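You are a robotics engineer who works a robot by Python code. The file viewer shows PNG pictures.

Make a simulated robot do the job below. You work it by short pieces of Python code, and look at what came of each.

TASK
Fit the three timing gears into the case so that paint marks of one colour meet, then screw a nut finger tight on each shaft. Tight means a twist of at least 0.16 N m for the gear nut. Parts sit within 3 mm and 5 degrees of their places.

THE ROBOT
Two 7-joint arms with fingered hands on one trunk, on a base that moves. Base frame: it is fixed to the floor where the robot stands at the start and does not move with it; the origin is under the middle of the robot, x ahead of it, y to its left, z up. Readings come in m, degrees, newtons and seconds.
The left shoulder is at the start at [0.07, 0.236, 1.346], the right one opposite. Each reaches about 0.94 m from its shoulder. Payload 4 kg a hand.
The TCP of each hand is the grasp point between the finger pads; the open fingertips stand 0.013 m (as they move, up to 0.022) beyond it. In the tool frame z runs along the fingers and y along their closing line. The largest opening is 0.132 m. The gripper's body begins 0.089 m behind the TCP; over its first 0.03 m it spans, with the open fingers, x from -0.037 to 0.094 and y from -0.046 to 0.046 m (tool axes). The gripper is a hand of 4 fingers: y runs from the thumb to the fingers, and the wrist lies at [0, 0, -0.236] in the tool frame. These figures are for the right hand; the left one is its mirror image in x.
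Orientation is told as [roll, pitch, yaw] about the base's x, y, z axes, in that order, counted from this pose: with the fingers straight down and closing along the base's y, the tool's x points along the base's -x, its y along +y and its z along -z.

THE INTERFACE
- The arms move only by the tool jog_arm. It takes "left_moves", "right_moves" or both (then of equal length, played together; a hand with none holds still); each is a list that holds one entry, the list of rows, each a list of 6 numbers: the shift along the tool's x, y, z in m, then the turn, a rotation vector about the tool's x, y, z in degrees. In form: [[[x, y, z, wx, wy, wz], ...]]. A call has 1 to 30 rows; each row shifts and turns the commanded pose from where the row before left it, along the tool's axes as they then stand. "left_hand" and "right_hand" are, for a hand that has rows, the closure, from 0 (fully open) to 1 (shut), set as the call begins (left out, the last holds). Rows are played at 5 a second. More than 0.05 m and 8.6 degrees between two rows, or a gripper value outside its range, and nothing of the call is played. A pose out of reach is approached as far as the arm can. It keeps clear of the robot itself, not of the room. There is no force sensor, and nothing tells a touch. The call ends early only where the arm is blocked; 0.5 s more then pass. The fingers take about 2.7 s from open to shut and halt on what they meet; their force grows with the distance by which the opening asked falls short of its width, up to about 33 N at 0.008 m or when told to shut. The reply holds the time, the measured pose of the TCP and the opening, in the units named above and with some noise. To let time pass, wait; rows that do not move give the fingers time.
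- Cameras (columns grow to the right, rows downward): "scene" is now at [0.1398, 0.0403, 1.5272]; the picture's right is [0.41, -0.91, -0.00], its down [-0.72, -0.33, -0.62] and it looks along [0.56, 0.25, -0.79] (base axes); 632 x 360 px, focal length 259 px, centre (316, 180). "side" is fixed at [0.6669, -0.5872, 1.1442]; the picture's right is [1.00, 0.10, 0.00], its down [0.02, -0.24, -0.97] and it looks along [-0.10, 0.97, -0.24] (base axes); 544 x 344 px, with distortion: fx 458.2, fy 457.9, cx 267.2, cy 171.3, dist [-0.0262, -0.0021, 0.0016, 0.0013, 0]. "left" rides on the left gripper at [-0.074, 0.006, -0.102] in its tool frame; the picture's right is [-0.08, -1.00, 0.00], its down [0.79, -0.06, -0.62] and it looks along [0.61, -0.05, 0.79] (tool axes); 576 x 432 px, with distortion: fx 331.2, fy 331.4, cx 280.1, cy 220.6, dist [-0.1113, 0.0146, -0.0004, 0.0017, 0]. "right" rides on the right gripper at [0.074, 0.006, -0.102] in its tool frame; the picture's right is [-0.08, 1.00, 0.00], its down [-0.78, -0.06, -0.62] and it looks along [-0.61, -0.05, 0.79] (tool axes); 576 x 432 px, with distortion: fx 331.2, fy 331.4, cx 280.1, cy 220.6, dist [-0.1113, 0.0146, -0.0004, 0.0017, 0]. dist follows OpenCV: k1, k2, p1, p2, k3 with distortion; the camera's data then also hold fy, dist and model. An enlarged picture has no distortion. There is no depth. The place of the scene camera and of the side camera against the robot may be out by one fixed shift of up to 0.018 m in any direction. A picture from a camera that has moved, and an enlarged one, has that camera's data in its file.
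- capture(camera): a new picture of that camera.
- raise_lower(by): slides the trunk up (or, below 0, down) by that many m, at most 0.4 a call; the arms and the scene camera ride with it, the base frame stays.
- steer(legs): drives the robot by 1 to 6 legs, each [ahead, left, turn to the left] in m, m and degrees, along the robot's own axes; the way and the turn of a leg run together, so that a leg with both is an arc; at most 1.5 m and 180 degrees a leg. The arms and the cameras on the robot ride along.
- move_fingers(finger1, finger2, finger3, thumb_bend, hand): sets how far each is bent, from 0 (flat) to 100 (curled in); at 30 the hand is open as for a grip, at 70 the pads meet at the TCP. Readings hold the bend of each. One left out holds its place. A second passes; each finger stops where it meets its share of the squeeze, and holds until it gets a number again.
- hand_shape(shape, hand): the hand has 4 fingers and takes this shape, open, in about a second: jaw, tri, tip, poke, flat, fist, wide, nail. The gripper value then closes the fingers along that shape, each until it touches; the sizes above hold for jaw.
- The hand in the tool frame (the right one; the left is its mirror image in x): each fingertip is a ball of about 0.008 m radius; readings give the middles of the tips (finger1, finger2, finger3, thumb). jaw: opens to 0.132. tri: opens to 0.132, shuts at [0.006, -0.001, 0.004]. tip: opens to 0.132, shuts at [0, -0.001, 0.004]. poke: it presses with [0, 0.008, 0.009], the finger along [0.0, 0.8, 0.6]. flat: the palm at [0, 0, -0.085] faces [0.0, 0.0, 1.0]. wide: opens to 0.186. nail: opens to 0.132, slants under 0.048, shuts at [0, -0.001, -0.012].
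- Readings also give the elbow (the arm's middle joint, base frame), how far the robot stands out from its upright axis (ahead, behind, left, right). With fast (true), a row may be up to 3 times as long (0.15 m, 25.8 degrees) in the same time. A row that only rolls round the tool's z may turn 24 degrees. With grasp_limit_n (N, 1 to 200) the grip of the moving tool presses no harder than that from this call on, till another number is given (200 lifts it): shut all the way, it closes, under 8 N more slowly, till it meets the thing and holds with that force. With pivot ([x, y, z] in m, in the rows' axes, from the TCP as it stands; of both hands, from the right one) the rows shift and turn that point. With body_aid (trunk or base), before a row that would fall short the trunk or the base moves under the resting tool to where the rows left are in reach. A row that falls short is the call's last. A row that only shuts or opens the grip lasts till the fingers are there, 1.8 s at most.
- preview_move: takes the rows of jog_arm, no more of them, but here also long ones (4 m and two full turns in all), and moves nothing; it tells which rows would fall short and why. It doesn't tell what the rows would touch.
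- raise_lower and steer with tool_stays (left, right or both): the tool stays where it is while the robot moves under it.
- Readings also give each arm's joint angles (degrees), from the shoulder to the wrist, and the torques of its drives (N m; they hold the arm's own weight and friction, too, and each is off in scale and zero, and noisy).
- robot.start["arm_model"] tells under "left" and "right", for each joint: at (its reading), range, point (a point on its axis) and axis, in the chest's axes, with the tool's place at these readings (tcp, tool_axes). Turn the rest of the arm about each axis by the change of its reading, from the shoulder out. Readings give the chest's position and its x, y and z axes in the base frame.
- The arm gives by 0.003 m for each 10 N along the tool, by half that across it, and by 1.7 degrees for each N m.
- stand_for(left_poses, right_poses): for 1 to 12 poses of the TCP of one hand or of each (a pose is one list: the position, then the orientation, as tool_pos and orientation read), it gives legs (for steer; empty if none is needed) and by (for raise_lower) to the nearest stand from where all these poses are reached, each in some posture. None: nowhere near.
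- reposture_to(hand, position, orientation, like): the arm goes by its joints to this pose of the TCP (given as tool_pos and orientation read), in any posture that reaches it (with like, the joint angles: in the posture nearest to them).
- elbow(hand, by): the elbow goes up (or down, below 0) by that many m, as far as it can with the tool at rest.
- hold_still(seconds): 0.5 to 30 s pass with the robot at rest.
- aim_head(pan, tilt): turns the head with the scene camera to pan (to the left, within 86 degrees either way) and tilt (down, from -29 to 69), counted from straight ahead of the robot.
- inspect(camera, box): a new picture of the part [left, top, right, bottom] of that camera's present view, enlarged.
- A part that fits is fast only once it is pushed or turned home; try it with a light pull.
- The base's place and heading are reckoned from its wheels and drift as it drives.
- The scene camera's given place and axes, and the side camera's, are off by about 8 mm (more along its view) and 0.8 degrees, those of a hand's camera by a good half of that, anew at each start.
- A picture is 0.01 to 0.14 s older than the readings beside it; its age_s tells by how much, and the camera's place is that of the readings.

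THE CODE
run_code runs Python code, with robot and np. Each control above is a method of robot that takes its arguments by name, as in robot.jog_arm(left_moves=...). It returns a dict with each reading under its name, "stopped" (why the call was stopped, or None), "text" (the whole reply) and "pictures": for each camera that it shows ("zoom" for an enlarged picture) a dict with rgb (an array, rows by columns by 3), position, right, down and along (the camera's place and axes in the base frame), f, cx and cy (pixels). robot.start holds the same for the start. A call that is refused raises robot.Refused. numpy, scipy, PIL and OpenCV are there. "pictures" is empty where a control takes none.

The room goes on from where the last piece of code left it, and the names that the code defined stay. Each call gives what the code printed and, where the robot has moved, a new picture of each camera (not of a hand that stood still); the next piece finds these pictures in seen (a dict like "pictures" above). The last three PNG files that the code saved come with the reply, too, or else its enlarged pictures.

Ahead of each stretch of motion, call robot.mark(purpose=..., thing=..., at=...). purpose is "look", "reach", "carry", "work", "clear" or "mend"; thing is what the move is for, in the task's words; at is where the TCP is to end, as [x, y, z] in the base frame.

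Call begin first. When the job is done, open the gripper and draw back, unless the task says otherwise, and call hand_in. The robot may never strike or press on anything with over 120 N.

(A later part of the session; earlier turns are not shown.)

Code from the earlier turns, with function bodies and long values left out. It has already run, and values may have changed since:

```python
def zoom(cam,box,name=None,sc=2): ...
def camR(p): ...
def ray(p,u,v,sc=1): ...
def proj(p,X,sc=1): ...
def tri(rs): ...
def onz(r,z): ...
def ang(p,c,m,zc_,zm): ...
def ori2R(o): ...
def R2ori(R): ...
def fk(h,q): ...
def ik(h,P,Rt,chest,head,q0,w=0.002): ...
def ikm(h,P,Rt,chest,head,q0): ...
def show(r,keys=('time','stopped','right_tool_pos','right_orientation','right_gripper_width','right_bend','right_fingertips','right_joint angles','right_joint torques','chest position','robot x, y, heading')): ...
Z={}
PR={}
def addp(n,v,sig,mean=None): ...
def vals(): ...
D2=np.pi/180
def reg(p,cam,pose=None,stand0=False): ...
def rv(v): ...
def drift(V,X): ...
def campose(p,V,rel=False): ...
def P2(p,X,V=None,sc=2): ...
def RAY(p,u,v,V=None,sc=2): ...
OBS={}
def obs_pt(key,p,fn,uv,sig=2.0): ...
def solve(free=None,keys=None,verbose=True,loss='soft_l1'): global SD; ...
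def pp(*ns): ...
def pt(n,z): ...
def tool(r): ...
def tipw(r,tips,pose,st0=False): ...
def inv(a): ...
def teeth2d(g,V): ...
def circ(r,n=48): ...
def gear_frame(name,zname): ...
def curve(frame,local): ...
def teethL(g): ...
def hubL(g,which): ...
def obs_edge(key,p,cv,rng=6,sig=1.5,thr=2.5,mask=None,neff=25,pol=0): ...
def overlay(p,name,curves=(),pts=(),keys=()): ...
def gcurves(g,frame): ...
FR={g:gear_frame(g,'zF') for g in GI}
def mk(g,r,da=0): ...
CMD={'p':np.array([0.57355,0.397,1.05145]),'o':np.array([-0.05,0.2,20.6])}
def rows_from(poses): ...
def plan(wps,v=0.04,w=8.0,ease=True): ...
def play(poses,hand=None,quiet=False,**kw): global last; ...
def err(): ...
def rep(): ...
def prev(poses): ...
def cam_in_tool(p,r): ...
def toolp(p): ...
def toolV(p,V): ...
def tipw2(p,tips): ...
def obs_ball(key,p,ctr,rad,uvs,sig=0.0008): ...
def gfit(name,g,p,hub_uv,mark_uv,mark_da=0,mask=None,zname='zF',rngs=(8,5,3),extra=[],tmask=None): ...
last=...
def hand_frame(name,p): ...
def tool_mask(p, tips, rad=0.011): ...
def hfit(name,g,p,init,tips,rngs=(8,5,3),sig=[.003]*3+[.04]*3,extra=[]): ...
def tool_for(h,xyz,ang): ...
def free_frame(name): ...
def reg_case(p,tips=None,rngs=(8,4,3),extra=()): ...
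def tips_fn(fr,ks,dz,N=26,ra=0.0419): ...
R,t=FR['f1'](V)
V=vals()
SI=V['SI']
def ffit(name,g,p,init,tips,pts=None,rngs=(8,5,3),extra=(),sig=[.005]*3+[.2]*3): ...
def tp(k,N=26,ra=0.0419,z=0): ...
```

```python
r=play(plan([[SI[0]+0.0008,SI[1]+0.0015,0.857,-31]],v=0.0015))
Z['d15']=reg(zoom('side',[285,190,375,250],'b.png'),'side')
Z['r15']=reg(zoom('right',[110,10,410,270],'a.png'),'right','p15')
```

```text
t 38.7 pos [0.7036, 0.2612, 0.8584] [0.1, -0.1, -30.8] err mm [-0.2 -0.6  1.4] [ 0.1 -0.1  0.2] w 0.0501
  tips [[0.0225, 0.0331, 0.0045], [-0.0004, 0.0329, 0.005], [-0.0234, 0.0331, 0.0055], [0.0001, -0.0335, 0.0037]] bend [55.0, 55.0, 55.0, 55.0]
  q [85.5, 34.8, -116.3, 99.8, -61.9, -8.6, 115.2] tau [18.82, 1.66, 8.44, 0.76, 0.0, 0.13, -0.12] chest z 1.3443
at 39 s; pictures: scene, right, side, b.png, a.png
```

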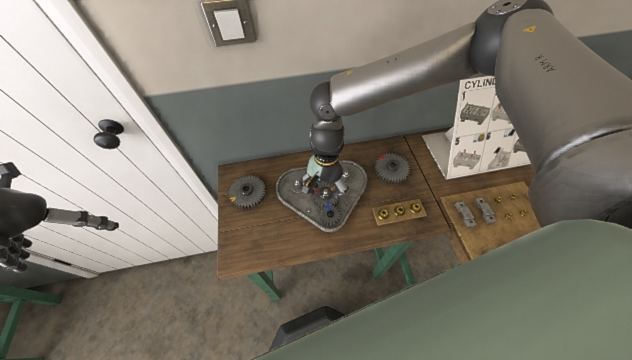

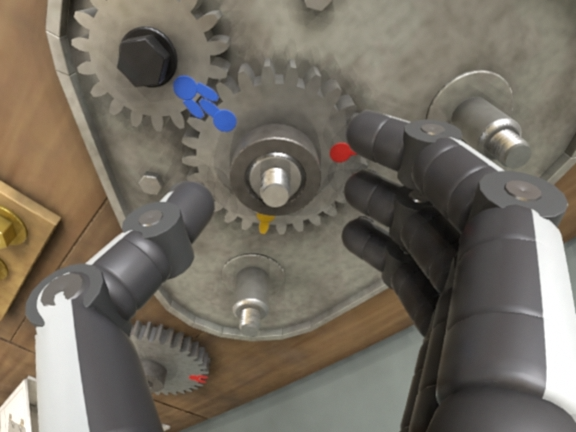

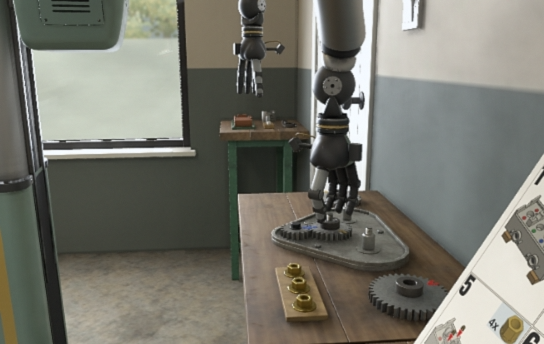

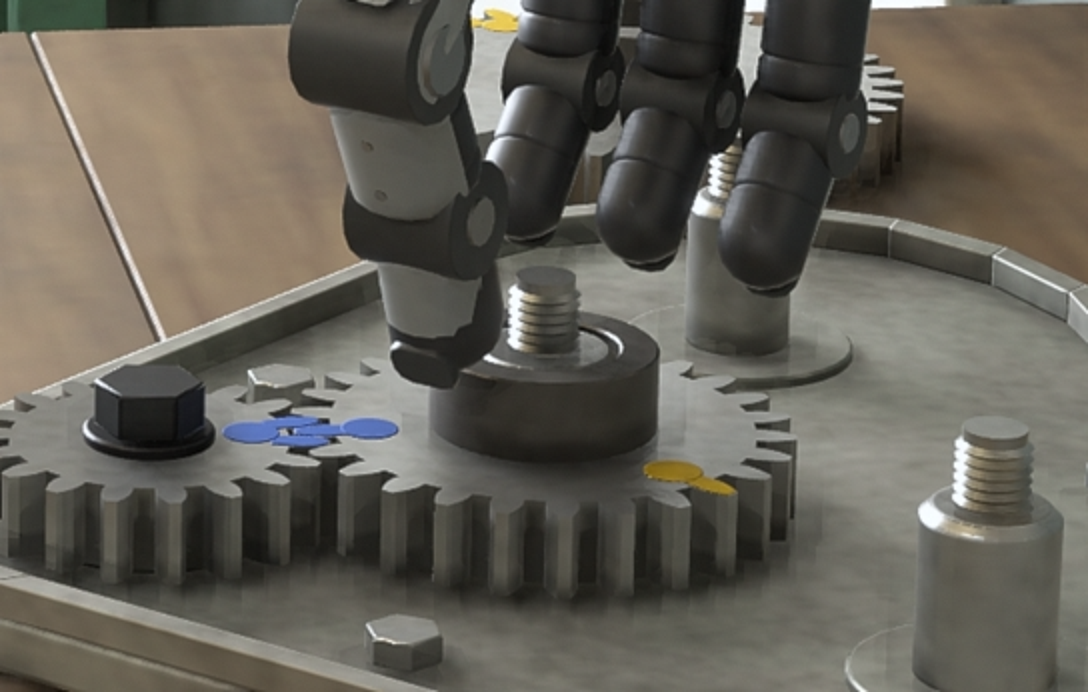

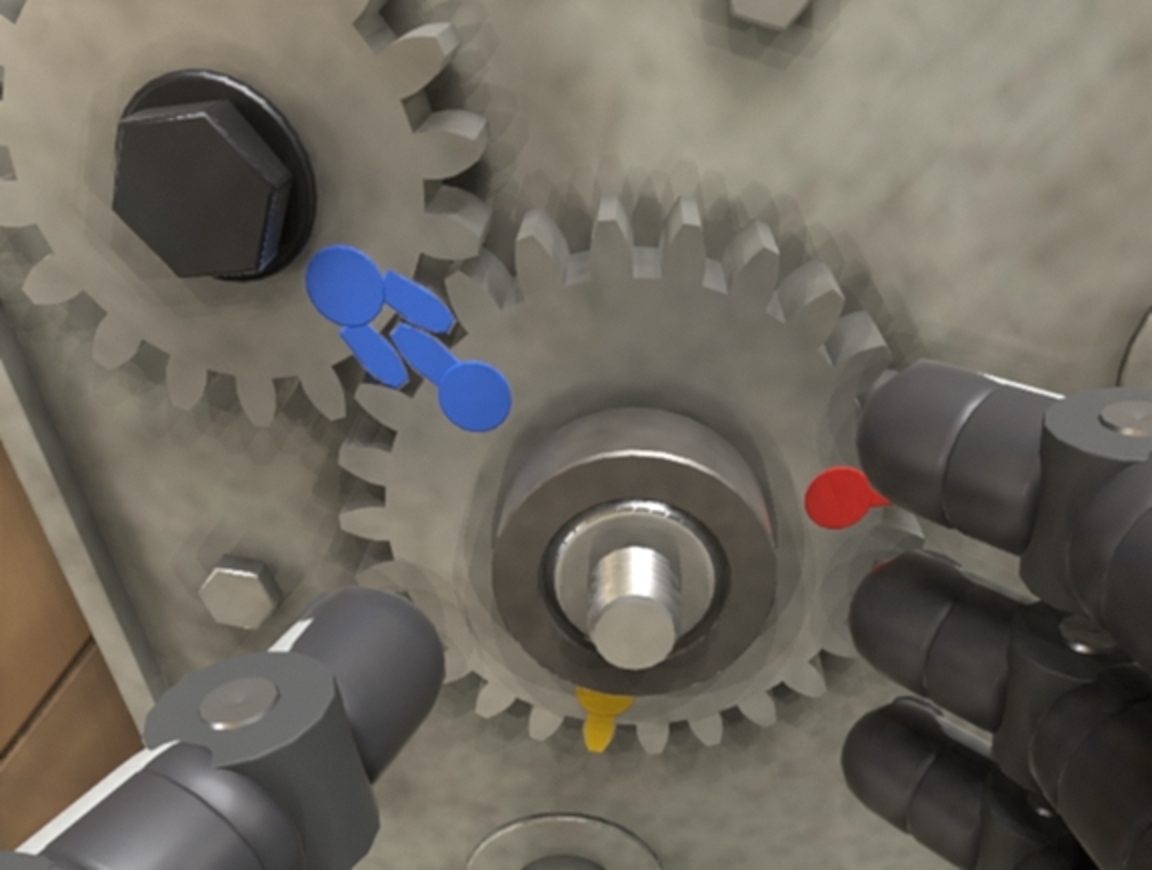

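```python
obs_pt('r15.b3',Z['r15'],pt('b3','zB'),(237,599),2.5); solve(free=['p15'],keys=['r15.b3'],verbose=False); reg_case(Z['r15'],extra=['r15.b3'])
obs_pt('r15.SI',Z['r15'],pt('SI','zS'),(636,632),2)
ffit('fI','gI',Z['r15'],[0.7031,0.2603,0.8273,0,0,190*D2],last['right_fingertips'])
obs_pt('d15.SI',Z['d15'],pt('SI','zS'),(546,277),2);obs_pt('d15.SY',Z['d15'],pt('SY','zS'),(996,429),2)
for k in ('r1a.SY.zS','r1a.pin.zP','r1b.gI.zH'): OBS.pop(k)
solve(); pp('fI','SI','SY','SR','gP','zPF','zS','zF','p15'); print(np.degrees(PR['fI'][0][3:]))
Z['s15']=reg(zoom('scene',[200,140,340,220]),'scene','ps15')
for k in ('SR',): pass
overlay(Z['s15'],'a.png',gcurves('gY',FR['gY']),[pt('SR','zS')(vals())])
print('back edge',[onz(RAY(Z['s2a'],u,v),0.801) for u,v in ((135,92),(690,2))])
```

```text
fI face [703.09 260.2  827.17] tilt 0.2 toward -36 ang 190.04 bottom [703.06 260.22 813.17]
iters 1 rms>1.3: {}
fI [ 703.29  260.09  827.17    1.95    2.17 3317.41] +- [0.3  0.28 0.4  3.9  3.32 2.12]
SI [703.3  260.28] +- [0.32 0.3 ]
SY [768.8  194.44] +- [0.42 0.4 ]
SR [741.58 344.95] +- [0.32 0.32]
gP [638.3  248.51 178.05] +- [0.29 0.27 1.67]
zPF [827.33] +- [0.31]
zS [852.2] +- [0.31]
zF [815.24] +- [0.3]
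p15 [ 0.46 -0.02  0.16 -0.2  -0.75  0.39] +- [0.2  0.21 0.23 0.96 0.98 0.91]
[  0.1119   0.1244 190.0735]
back edge [array([0.8452, 0.5889, 0.801 ]), array([0.8977, 0.2938, 0.801 ])]
at 39 s; pictures: a.png
```

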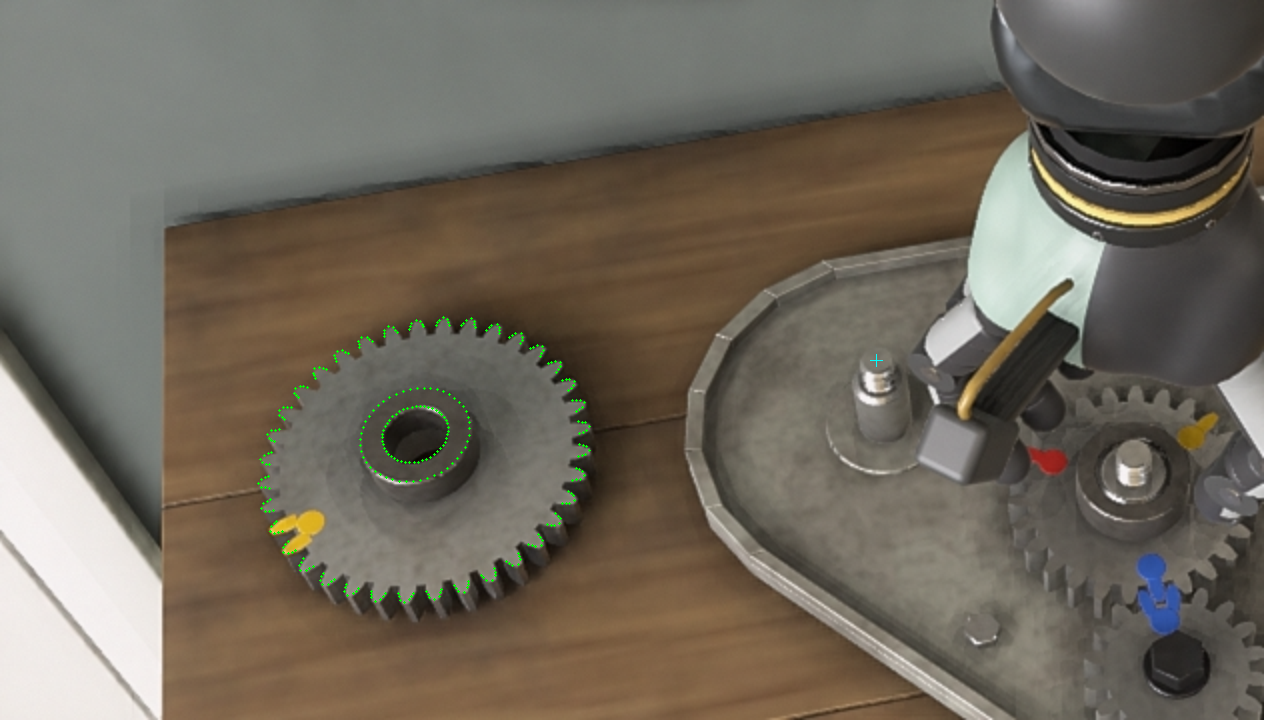

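```python
gy=PR['gY'][0]; print(gy,np.degrees(gy[2]))
robot.mark(purpose='reach',thing='timing gear with yellow mark',at=[float(gy[0]),float(gy[1]),0.83])
r=play(plan([[0.704,0.263,0.878,-31],[0.708,0.33,0.895,-40],[0.712,0.45,0.89,-52]],v=0.035))
last=robot.hand_shape(shape='tri',hand='right'); rep(); print(last['right_shape'])
Z['d16']=reg(zoom('side',[280,130,400,230],'b.png'),'side')
```

```text
[0.7305 0.5039 2.1856] 125.22480105325585
t 40.7 pos [0.7113, 0.4517, 0.8919] [-0.2, -0.1, -51.8] err mm [-0.7  1.7  1.9] [-0.2 -0.1  0.2] w 0.0502
  tips [[0.0225, 0.0331, 0.0045], [-0.0004, 0.0329, 0.005], [-0.0234, 0.0331, 0.0055], [0.0001, -0.0335, 0.0037]] bend [55.0, 55.0, 55.0, 55.0]
  q [83.9, 5.7, -108.1, 70.2, -70.4, 0.4, 138.0] tau [22.87, 1.61, 8.19, 0.39, -0.01, 0.1, -0.19] chest z 1.3488
t 41.6 pos [0.7115, 0.4516, 0.8921] [0.0, -0.1, -51.7] err mm [-0.5  1.6  2.1] [ 0.  -0.1  0.3] w 0.1311
  tips [[0.0231, 0.0725, 0.0059], [-0.0004, 0.0731, 0.0054], [-0.0235, 0.0974, -0.0085], [-0.0002, -0.0733, 0.0037]] bend [30.0, 31.0, 7.0, 32.0]
  q [83.9, 5.8, -108.1, 70.4, -70.3, 0.3, 138.0] tau [22.6, 1.27, 8.2, 0.0, -0.06, 0.2, -0.12] chest z 1.3488
tri
at 42 s; pictures: scene, right, side, b.png
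```

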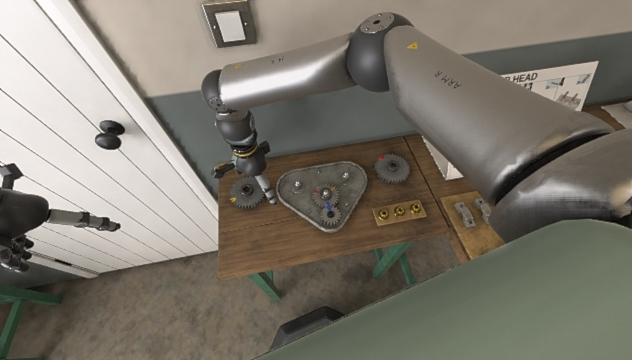

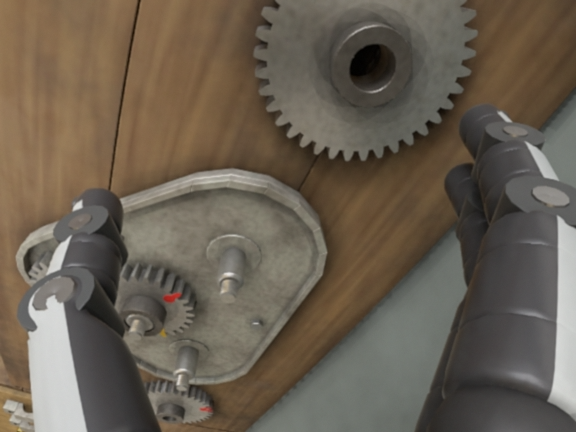

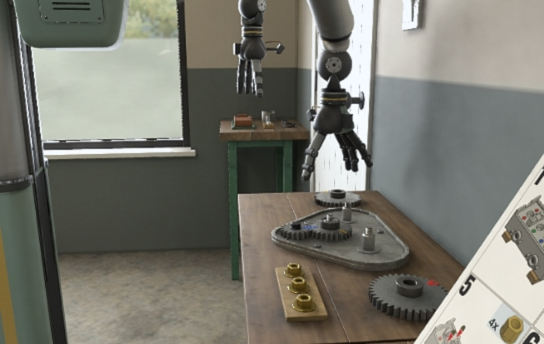

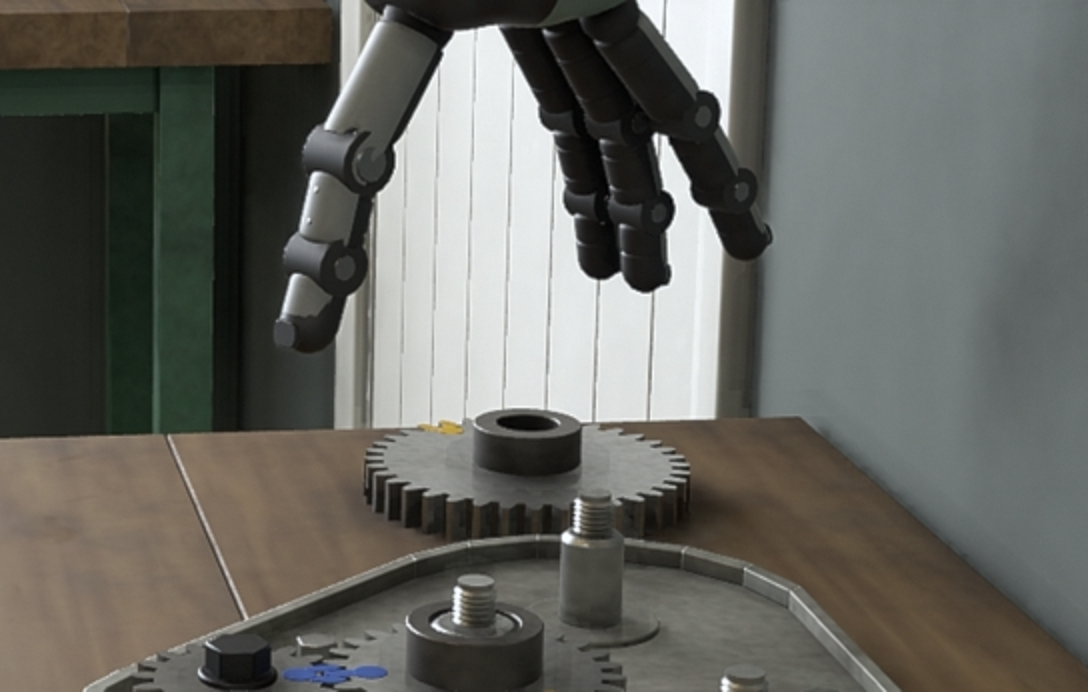

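```python
yaw=-58; HX=0.007
def tcp_for(xy,yaw,hx=HX,hy=0): R=ori2R([0,0,yaw]); return np.array(xy[:2])-(R@np.array([hx,hy,0]))[:2]
T=tcp_for(gy,yaw)
r=play(plan([[T[0]-0.002,T[1]-0.006,0.866,yaw],[*T,0.848,yaw],[*T,0.834,yaw]],v=0.011),hand=0.57)
last=robot.hold_still(seconds=0.5); rep()
Z['d17']=reg(zoom('side',[295,160,385,220],'b.png'),'side')
Z['r17']=reg(zoom('right',[110,0,440,290],'a.png'),'right','p17')
overlay(Z['r17'],'a.png',gcurves('gY',FR['gY']))
```

```text
t 44.8 pos [0.735, 0.4959, 0.8348] [0.1, -0.1, -58.0] err mm [ 0.8 -2.   0.8] [ 0.1 -0.1  0. ] w 0.0564
  tips [[0.023, 0.0363, 0.0047], [-0.0001, 0.0365, 0.0058], [-0.0232, 0.0966, -0.006], [-0.0003, -0.0379, 0.0042]] bend [53.0, 53.0, 7.0, 53.0]
  q [76.6, -8.3, -112.2, 41.4, -66.4, 5.6, 132.1] tau [22.95, -0.76, 5.76, -0.91, -0.08, 0.27, -0.12] chest z 1.3488
t 45.3 pos [0.735, 0.4959, 0.8348] [0.1, -0.1, -58.0] err mm [ 0.8 -2.   0.8] [ 0.1 -0.1  0. ] w 0.0564
  tips [[0.023, 0.0363, 0.0047], [-0.0001, 0.0365, 0.0058], [-0.0228, 0.0992, -0.0092], [-0.0003, -0.0379, 0.0042]] bend [53.0, 53.0, 4.0, 53.0]
  q [76.6, -8.3, -112.2, 41.4, -66.4, 5.7, 132.1] tau [22.71, -0.43, 5.64, -0.79, -0.05, 0.2, -0.14] chest z 1.3488
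at 45 s; pictures: scene, right, side, b.png, a.png
```

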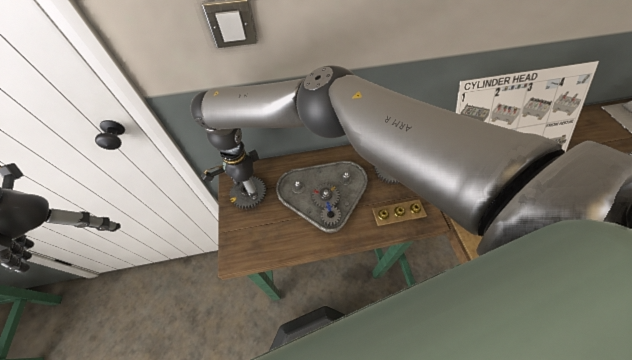

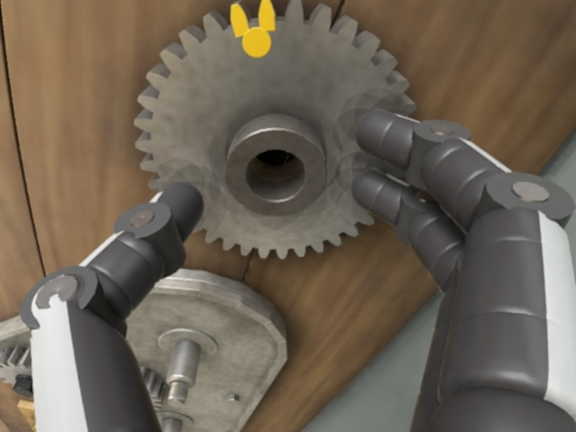

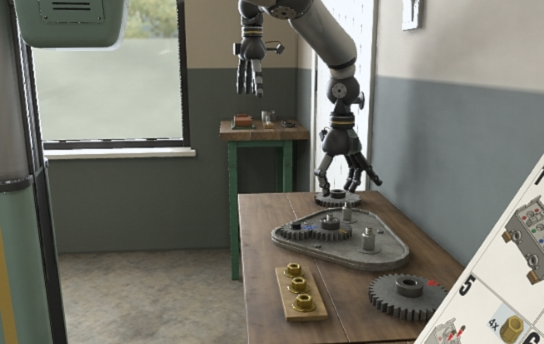

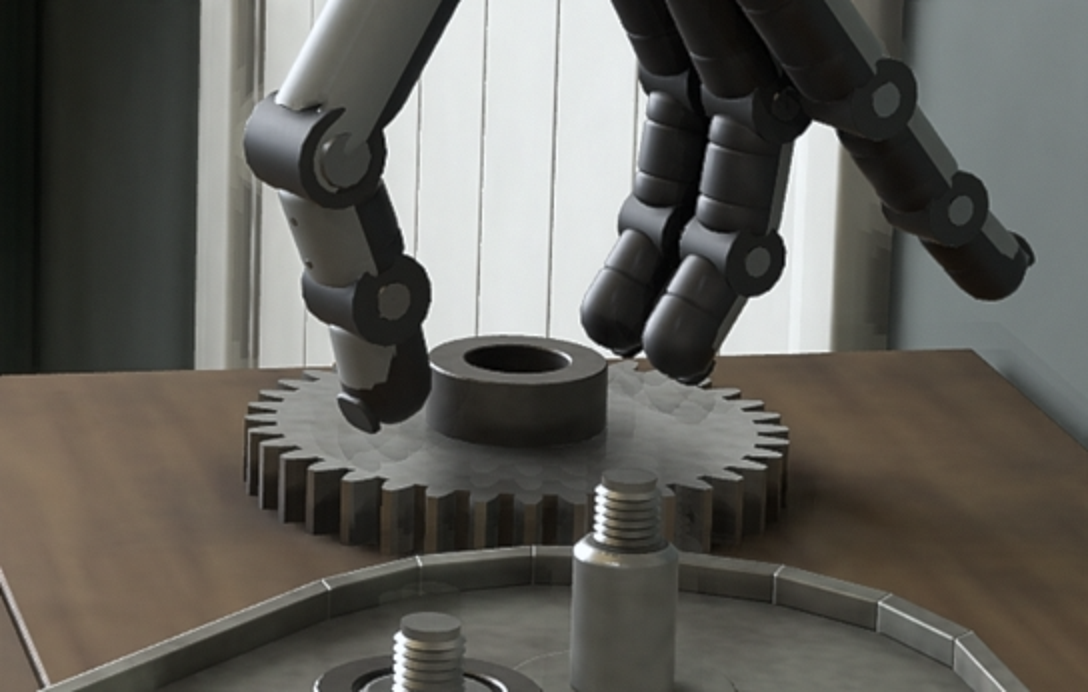

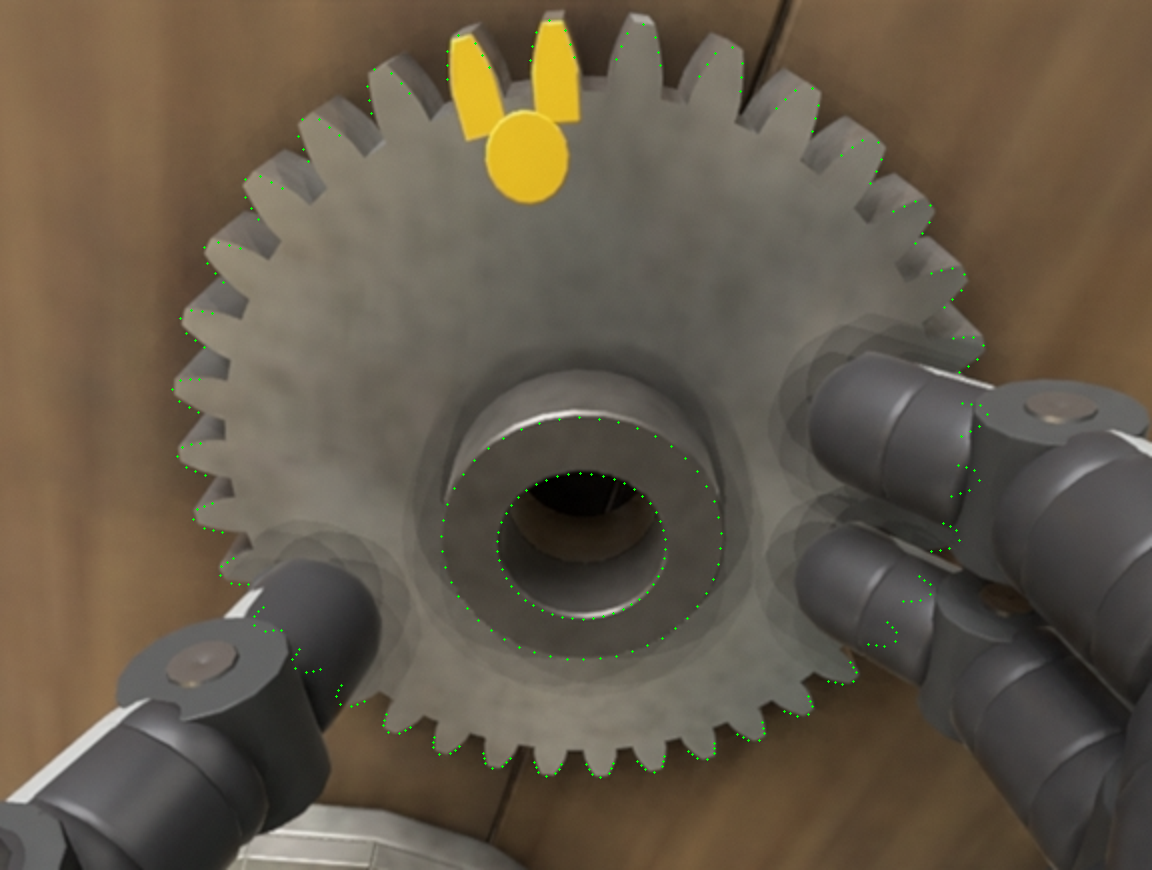

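```python
def reg_gear(p,g,fr,tips=None,rngs=(8,4,3),free=None,tag=''):
    m=tool_mask(p,tips) if tips is not None else None
    ks=[f'e.{g}{tag}.{p["pose"]}.{id(p)}.{w}' for w in('t','hubR','bore')]
    for rng in rngs:
        obs_edge(ks[0],p,curve(fr,teethL(g)),rng=rng,sig=1.3,mask=m,neff=40)
        for k,w in zip(ks[1:],('hubR','bore')): obs_edge(k,p,curve(fr,hubL(g,w)),rng=rng,sig=2,neff=12,mask=m)
        solve(free=free or [p['pose']],keys=[k for k in ks if k in OBS],verbose=False)
reg_gear(Z['r17'],'gY',FR['gY'],last['right_fingertips']); solve(); pp('gY','p17')
V=vals(); t,R=toolV(Z['r17'],V); gt=R.T@(np.r_[V['gY'][:2],V['zF']]-t); print('gear in tool',gt)
d=R@(gt-np.array([HX,0,0.0142])); print(d); assert np.linalg.norm(d)<0.009
r=play(plan([[*(CMD['p']+d),yaw]],v=0.003))
q=np.r_[CMD['p'],CMD['o']]
r=play([q],hand=1.0)
for i in range(3):
    last=robot.hold_still(seconds=0.6); rep()
Z['d18']=reg(zoom('side',[295,160,385,220],'b.png'),'side')
Z['r18']=reg(zoom('right',[110,0,440,290],'a.png'),'right','p18')
```

```text
iters 1 rms>1.3: {}
gY [ 730.58  503.94 2185.48] +- [0.28 0.26 1.33]
p17 [ 0.01 -0.06  0.3  -0.35  0.07  0.3 ] +- [0.24 0.22 0.18 0.92 0.93 0.78]
gear in tool [ 0.0083 -0.0003  0.0201]
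[-0.0009  0.0009 -0.0059]
t 46.6 pos [0.7315, 0.4978, 0.8298] [0.1, -0.2, -58.0] err mm [-1.8 -1.1  1.7] [ 0.1 -0.2  0. ] w 0.0564
  tips [[0.023, 0.0363, 0.0047], [-0.0001, 0.0365, 0.0058], [-0.0228, 0.1026, -0.012], [-0.0003, -0.0379, 0.0042]] bend [53.0, 53.0, 1.0, 53.0]
  q [76.7, -9.1, -114.5, 40.9, -65.1, 7.3, 133.2] tau [22.0, -0.56, 5.5, -0.63, 0.06, 0.09, -0.14] chest z 1.3463
t 48.1 pos [0.7317, 0.498, 0.83] [0.1, -0.1, -58.0] err mm [-1.6 -0.9  1.9] [ 0.1 -0.1  0. ] w 0.0273
  tips [[0.0224, 0.0186, 0.0052], [0.0001, 0.0247, 0.0064], [-0.0228, 0.1026, -0.012], [0.0002, -0.0263, 0.0043]] bend [64.0, 60.0, 1.0, 61.0]
  q [76.7, -9.1, -114.4, 40.8, -65.1, 7.4, 133.1] tau [21.5, -0.81, 5.0, -0.83, -0.3, 0.43, -0.17] chest z 1.3463
t 48.7 pos [0.7337, 0.4985, 0.8288] [0.1, -0.1, -58.0] err mm [ 0.4 -0.4  0.7] [ 0.1 -0.1  0. ] w 0.0272
  tips [[0.0229, 0.0164, 0.0053], [-0.0005, 0.0229, 0.0047], [-0.0236, 0.0945, -0.0051], [-0.0001, -0.0234, 0.0025]] bend [65.0, 61.0, 10.0, 61.0]
  q [76.6, -8.9, -114.3, 41.2, -65.0, 7.0, 133.4] tau [22.99, 0.3, 5.82, -1.04, 0.29, -0.08, -0.17] chest z 1.3463
t 49.3 pos [0.7338, 0.4985, 0.8288] [0.1, -0.1, -58.0] err mm [ 0.5 -0.4  0.7] [ 0.1 -0.1  0. ] w 0.0272
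  tips [[0.0229, 0.0164, 0.0053], [-0.0005, 0.0229, 0.0047], [-0.0229, 0.0809, 0.0019], [-0.0001, -0.0234, 0.0025]] bend [65.0, 61.0, 23.0, 61.0]
  q [76.6, -8.9, -114.3, 41.2, -65.0, 7.0, 133.4] tau [23.79, -0.26, 5.52, -1.64, 0.28, -0.07, -0.24] chest z 1.3463
t 49.9 pos [0.7338, 0.4985, 0.8288] [0.1, -0.1, -58.0] err mm [ 0.5 -0.4  0.7] [ 0.1 -0.1  0. ] w 0.0272
  tips [[0.0229, 0.0164, 0.0053], [-0.0005, 0.0229, 0.0047], [-0.0235, 0.0782, 0.0038], [-0.0001, -0.0234, 0.0025]] bend [65.0, 61.0, 27.0, 61.0]
  q [76.6, -8.9, -114.3, 41.2, -65.0, 7.0, 133.4] tau [23.9, -0.47, 5.53, -1.59, 0.34, -0.14, -0.23] chest z 1.3463
at 50 s; pictures: scene, right, side, b.png, a.png
```

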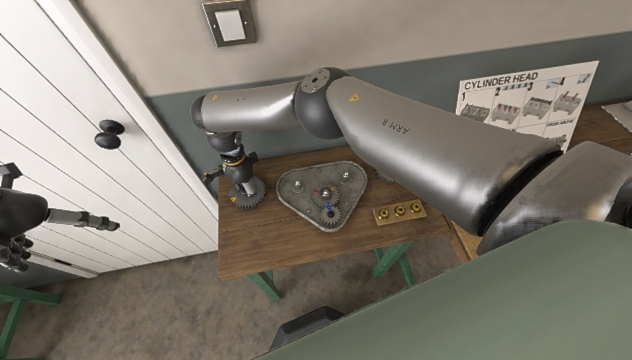

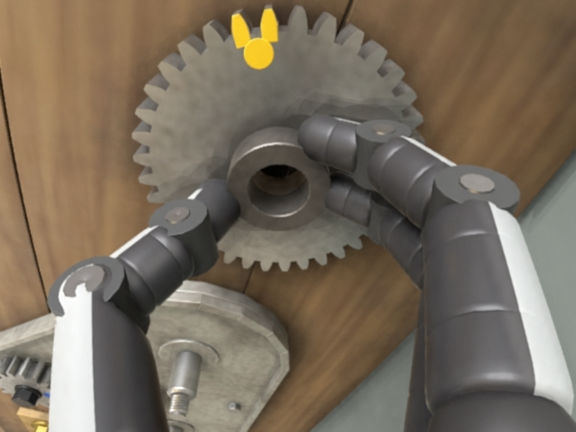

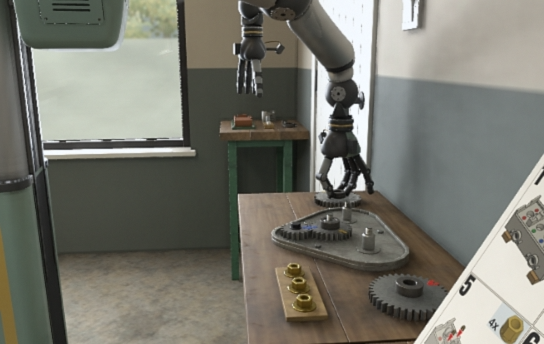

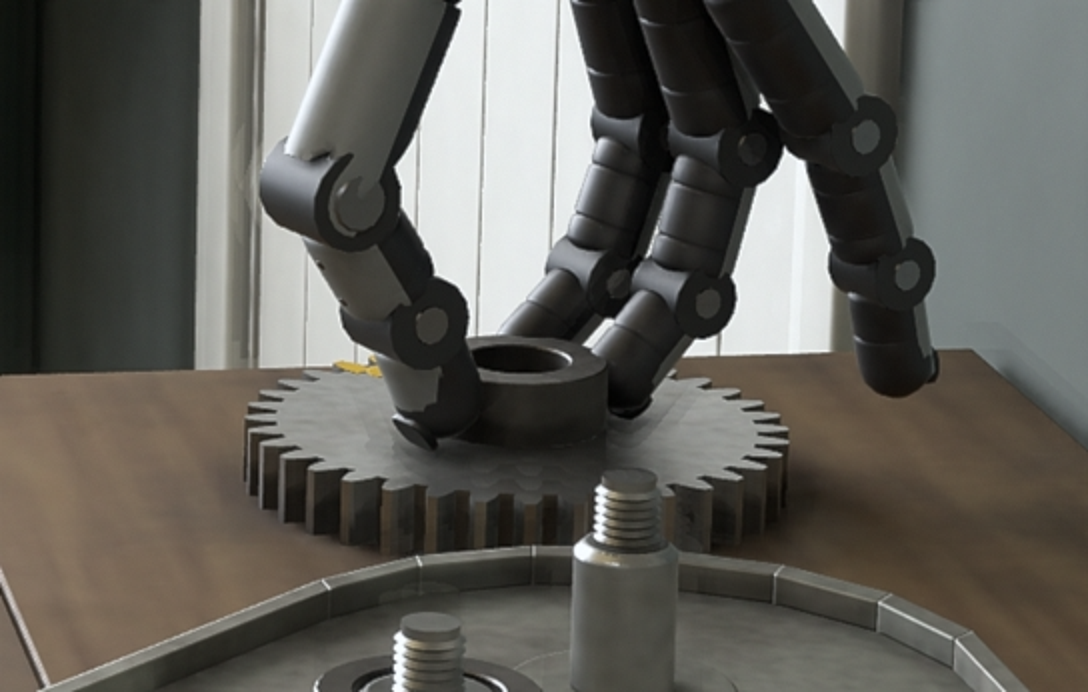

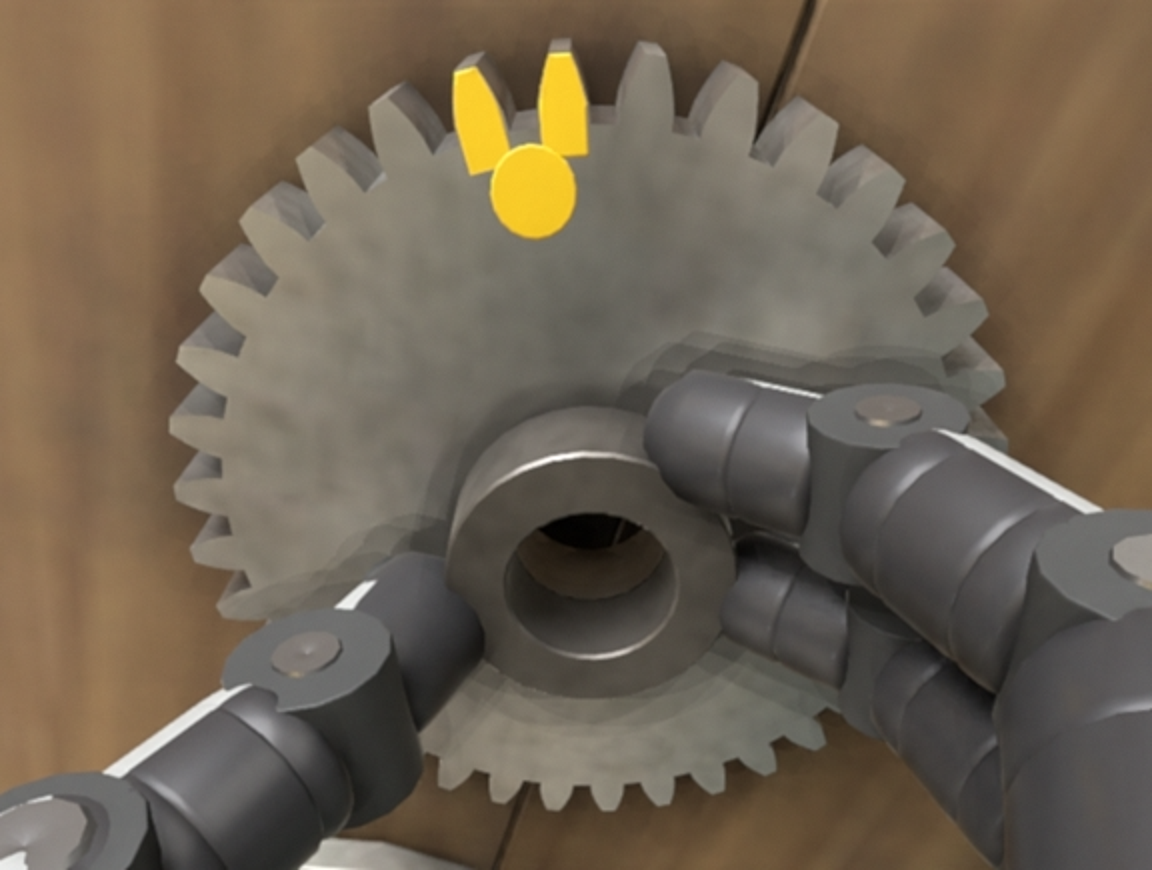

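```python
V=vals(); SY=V['SY']
h18=hfit('h18','gY',Z['r18'],[0.0075,0.0005,0.014,0,0,3.2*D2],last['right_fingertips'])
robot.mark(purpose='carry',thing='timing gear with yellow mark',at=[float(SY[0]),float(SY[1]),0.842])
r=play(plan([[*CMD['p'][:2],0.845,yaw]],v=0.004))
Z['r19']=reg(zoom('right',[110,0,440,290]),'right','p19')
last=robot.hold_still(seconds=1.5); rep()
Z['r20']=reg(zoom('right',[110,0,440,290]),'right','p20')
Z['d20']=reg(zoom('side',[295,160,385,220],'b.png'),'side')
h19=hfit('h19','gY',Z['r19'],h18,last['right_fingertips'],rngs=(14,8,5,3))
h20=hfit('h20','gY',Z['r20'],h19,last['right_fingertips'],rngs=(10,5,3))
overlay(Z['r20'],'a.png',gcurves('gY',FR['h20']))
```

```text
h18 in hand mm [ 6.    0.56 13.51] deg [ 0.22 -0.05  3.35] +- [0.07 0.04 0.12] [0.14 0.11 0.05]
t 51.7 pos [0.7331, 0.4997, 0.8434] [-0.1, -0.1, -58.0] err mm [-0.2  0.8 -1.6] [-0.1 -0.1  0. ] w 0.0272
  tips [[0.0229, 0.0164, 0.0053], [-0.0005, 0.0229, 0.0047], [-0.0235, 0.0782, 0.0038], [-0.0001, -0.0234, 0.0025]] bend [65.0, 61.0, 27.0, 61.0]
  q [78.4, -7.5, -112.6, 44.7, -66.8, 6.1, 134.4] tau [28.13, -0.9, 7.86, -1.63, -0.06, 0.23, -0.13] chest z 1.3479
t 53.2 pos [0.7332, 0.4996, 0.8433] [-0.1, -0.1, -58.0] err mm [-0.1  0.7 -1.7] [-0.1 -0.1  0. ] w 0.0272
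  tips [[0.0229, 0.0164, 0.0053], [-0.0005, 0.0229, 0.0047], [-0.0235, 0.0782, 0.0038], [-0.0001, -0.0234, 0.0025]] bend [65.0, 61.0, 27.0, 61.0]
  q [78.4, -7.5, -112.6, 44.7, -66.8, 6.1, 134.4] tau [28.06, -0.53, 7.94, -1.27, -0.03, 0.21, -0.16] chest z 1.3479
h19 in hand mm [ 5.96  0.59 14.12] deg [ 1.02 -0.35  4.25] +- [0.07 0.04 0.11] [0.14 0.11 0.05]
h20 in hand mm [ 5.98  0.59 14.12] deg [ 1.04 -0.46  4.24] +- [0.07 0.04 0.11] [0.14 0.11 0.05]
at 53 s; pictures: scene, right, side, b.png, a.png
```

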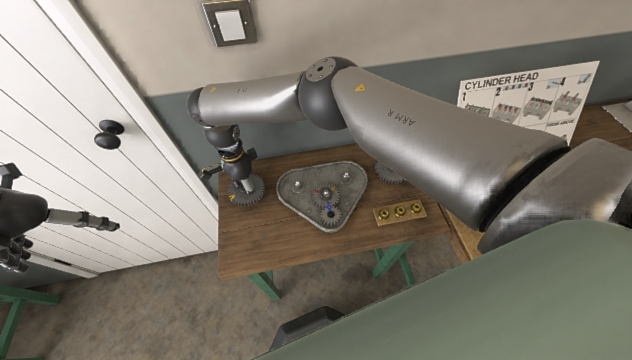

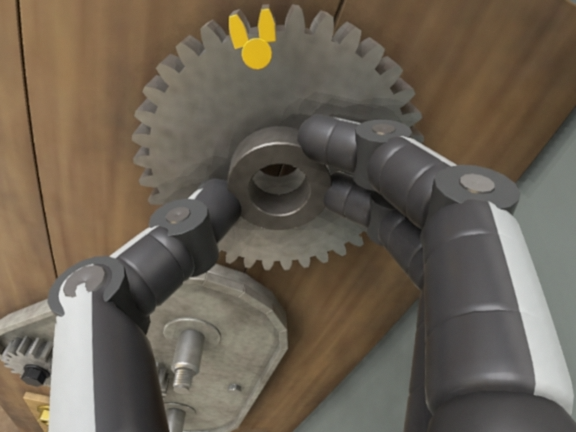

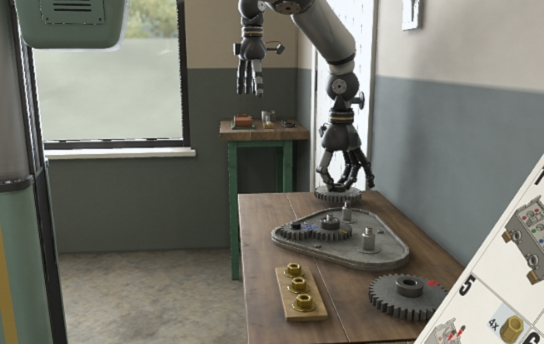

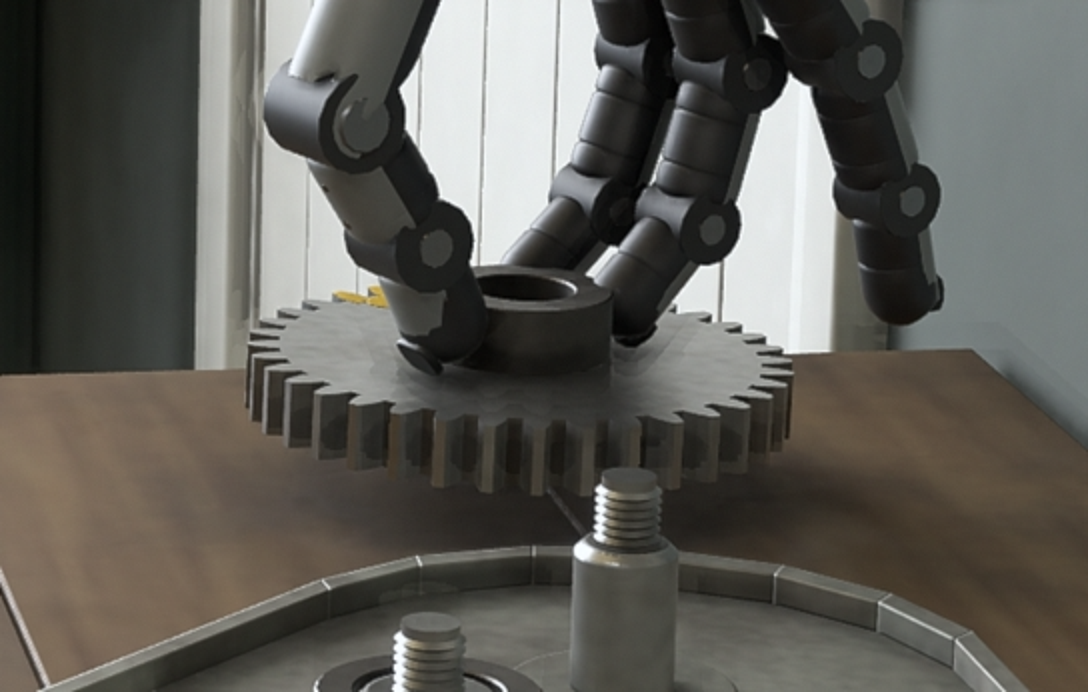

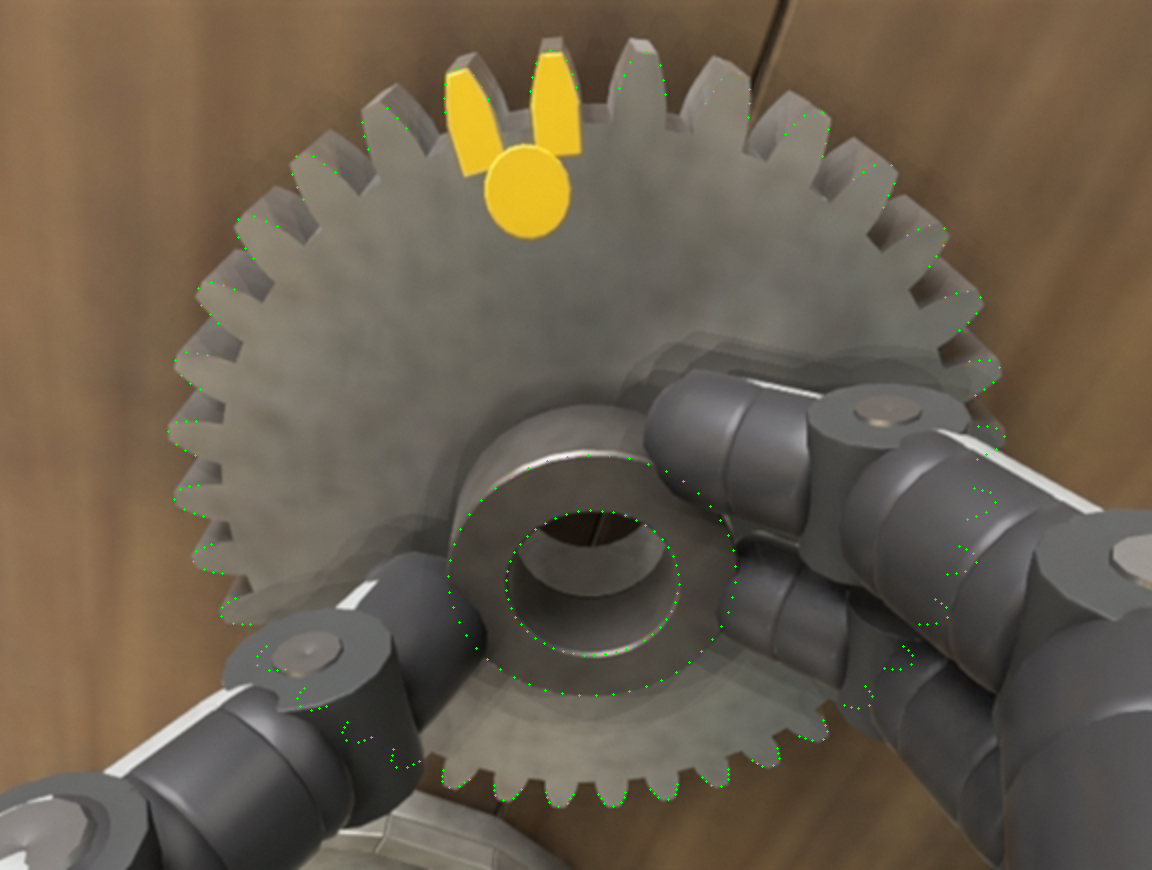

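```python
TH=0.014; aY=134.95; SAG=np.r_[0,0,0.0018,0,0,0]
top=tool_for(h20,[*SY,0.866+TH],aY)+SAG; low=tool_for(h20,[*SY,0.847+TH],aY)+SAG; print(top,low)
w1=np.r_[0.7335,0.490,0.872,0,0,-58]; w2=np.r_[0.738,0.44,0.897,0.2,0,-56]; w3=top+np.r_[-0.003,0.025,0.002,0,0,-0.5]
ps=plan([w1,w2,w3,top],v=0.025,w=6)
ps2=[top+(low-top)*u for u in (0.05,0.2,0.45,0.7,0.9,1,1)]
r=play(ps+ps2)
last=robot.hold_still(seconds=0.5); rep()
Z['r21']=reg(zoom('right',[100,0,440,300]),'right','p21')
Z['d21']=reg(zoom('side',[305,190,425,266],'b.png'),'side')
Z['s21']=reg(zoom('scene',[290,145,410,225],'c.png'),'scene','ps21')
h21=hfit('h21','gY',Z['r21'],h20,last['right_fingertips'],rngs=(10,5,3))
overlay(Z['r21'],'a.png',gcurves('gY',FR['h21'])+gcurves('gI',FR['fI']),[pt('SY','zS')(vals())])
```

```text
[  0.772    0.1894   0.896    1.0552  -0.4166 -49.2962] [  0.772    0.1894   0.877    1.0552  -0.4166 -49.2962]
t 58.3 pos [0.7718, 0.186, 0.8766] [0.9, -0.6, -49.6] err mm [-0.2 -3.4 -0.4] [-0.16 -0.18 -0.3 ] w 0.0271
  tips [[0.0229, 0.0164, 0.0053], [0.0001, 0.0241, 0.0051], [-0.0235, 0.0782, 0.0038], [-0.0001, -0.0234, 0.0025]] bend [65.0, 61.0, 27.0, 61.0]
  q [86.2, 44.9, -113.7, 94.3, -63.2, -5.7, 119.1] tau [23.12, 1.99, 11.51, 0.5, -0.03, 0.2, -0.1] chest z 1.3494
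t 58.8 pos [0.7717, 0.1859, 0.8765] [0.9, -0.6, -49.6] err mm [-0.3 -3.5 -0.5] [-0.16 -0.18 -0.3 ] w 0.0271
  tips [[0.0229, 0.0164, 0.0053], [0.0001, 0.0241, 0.0051], [-0.0235, 0.0782, 0.0038], [-0.0001, -0.0234, 0.0025]] bend [65.0, 61.0, 27.0, 61.0]
  q [86.2, 44.9, -113.7, 94.4, -63.2, -5.7, 119.1] tau [23.51, 2.71, 11.42, 0.78, 0.04, 0.19, -0.15] chest z 1.3494
h21 in hand mm [ 5.98  0.61 14.53] deg [ 1.38 -0.99  4.45] +- [0.08 0.04 0.12] [0.15 0.12 0.05]
at 59 s; pictures: scene, right, side, b.png, c.png, a.png
```

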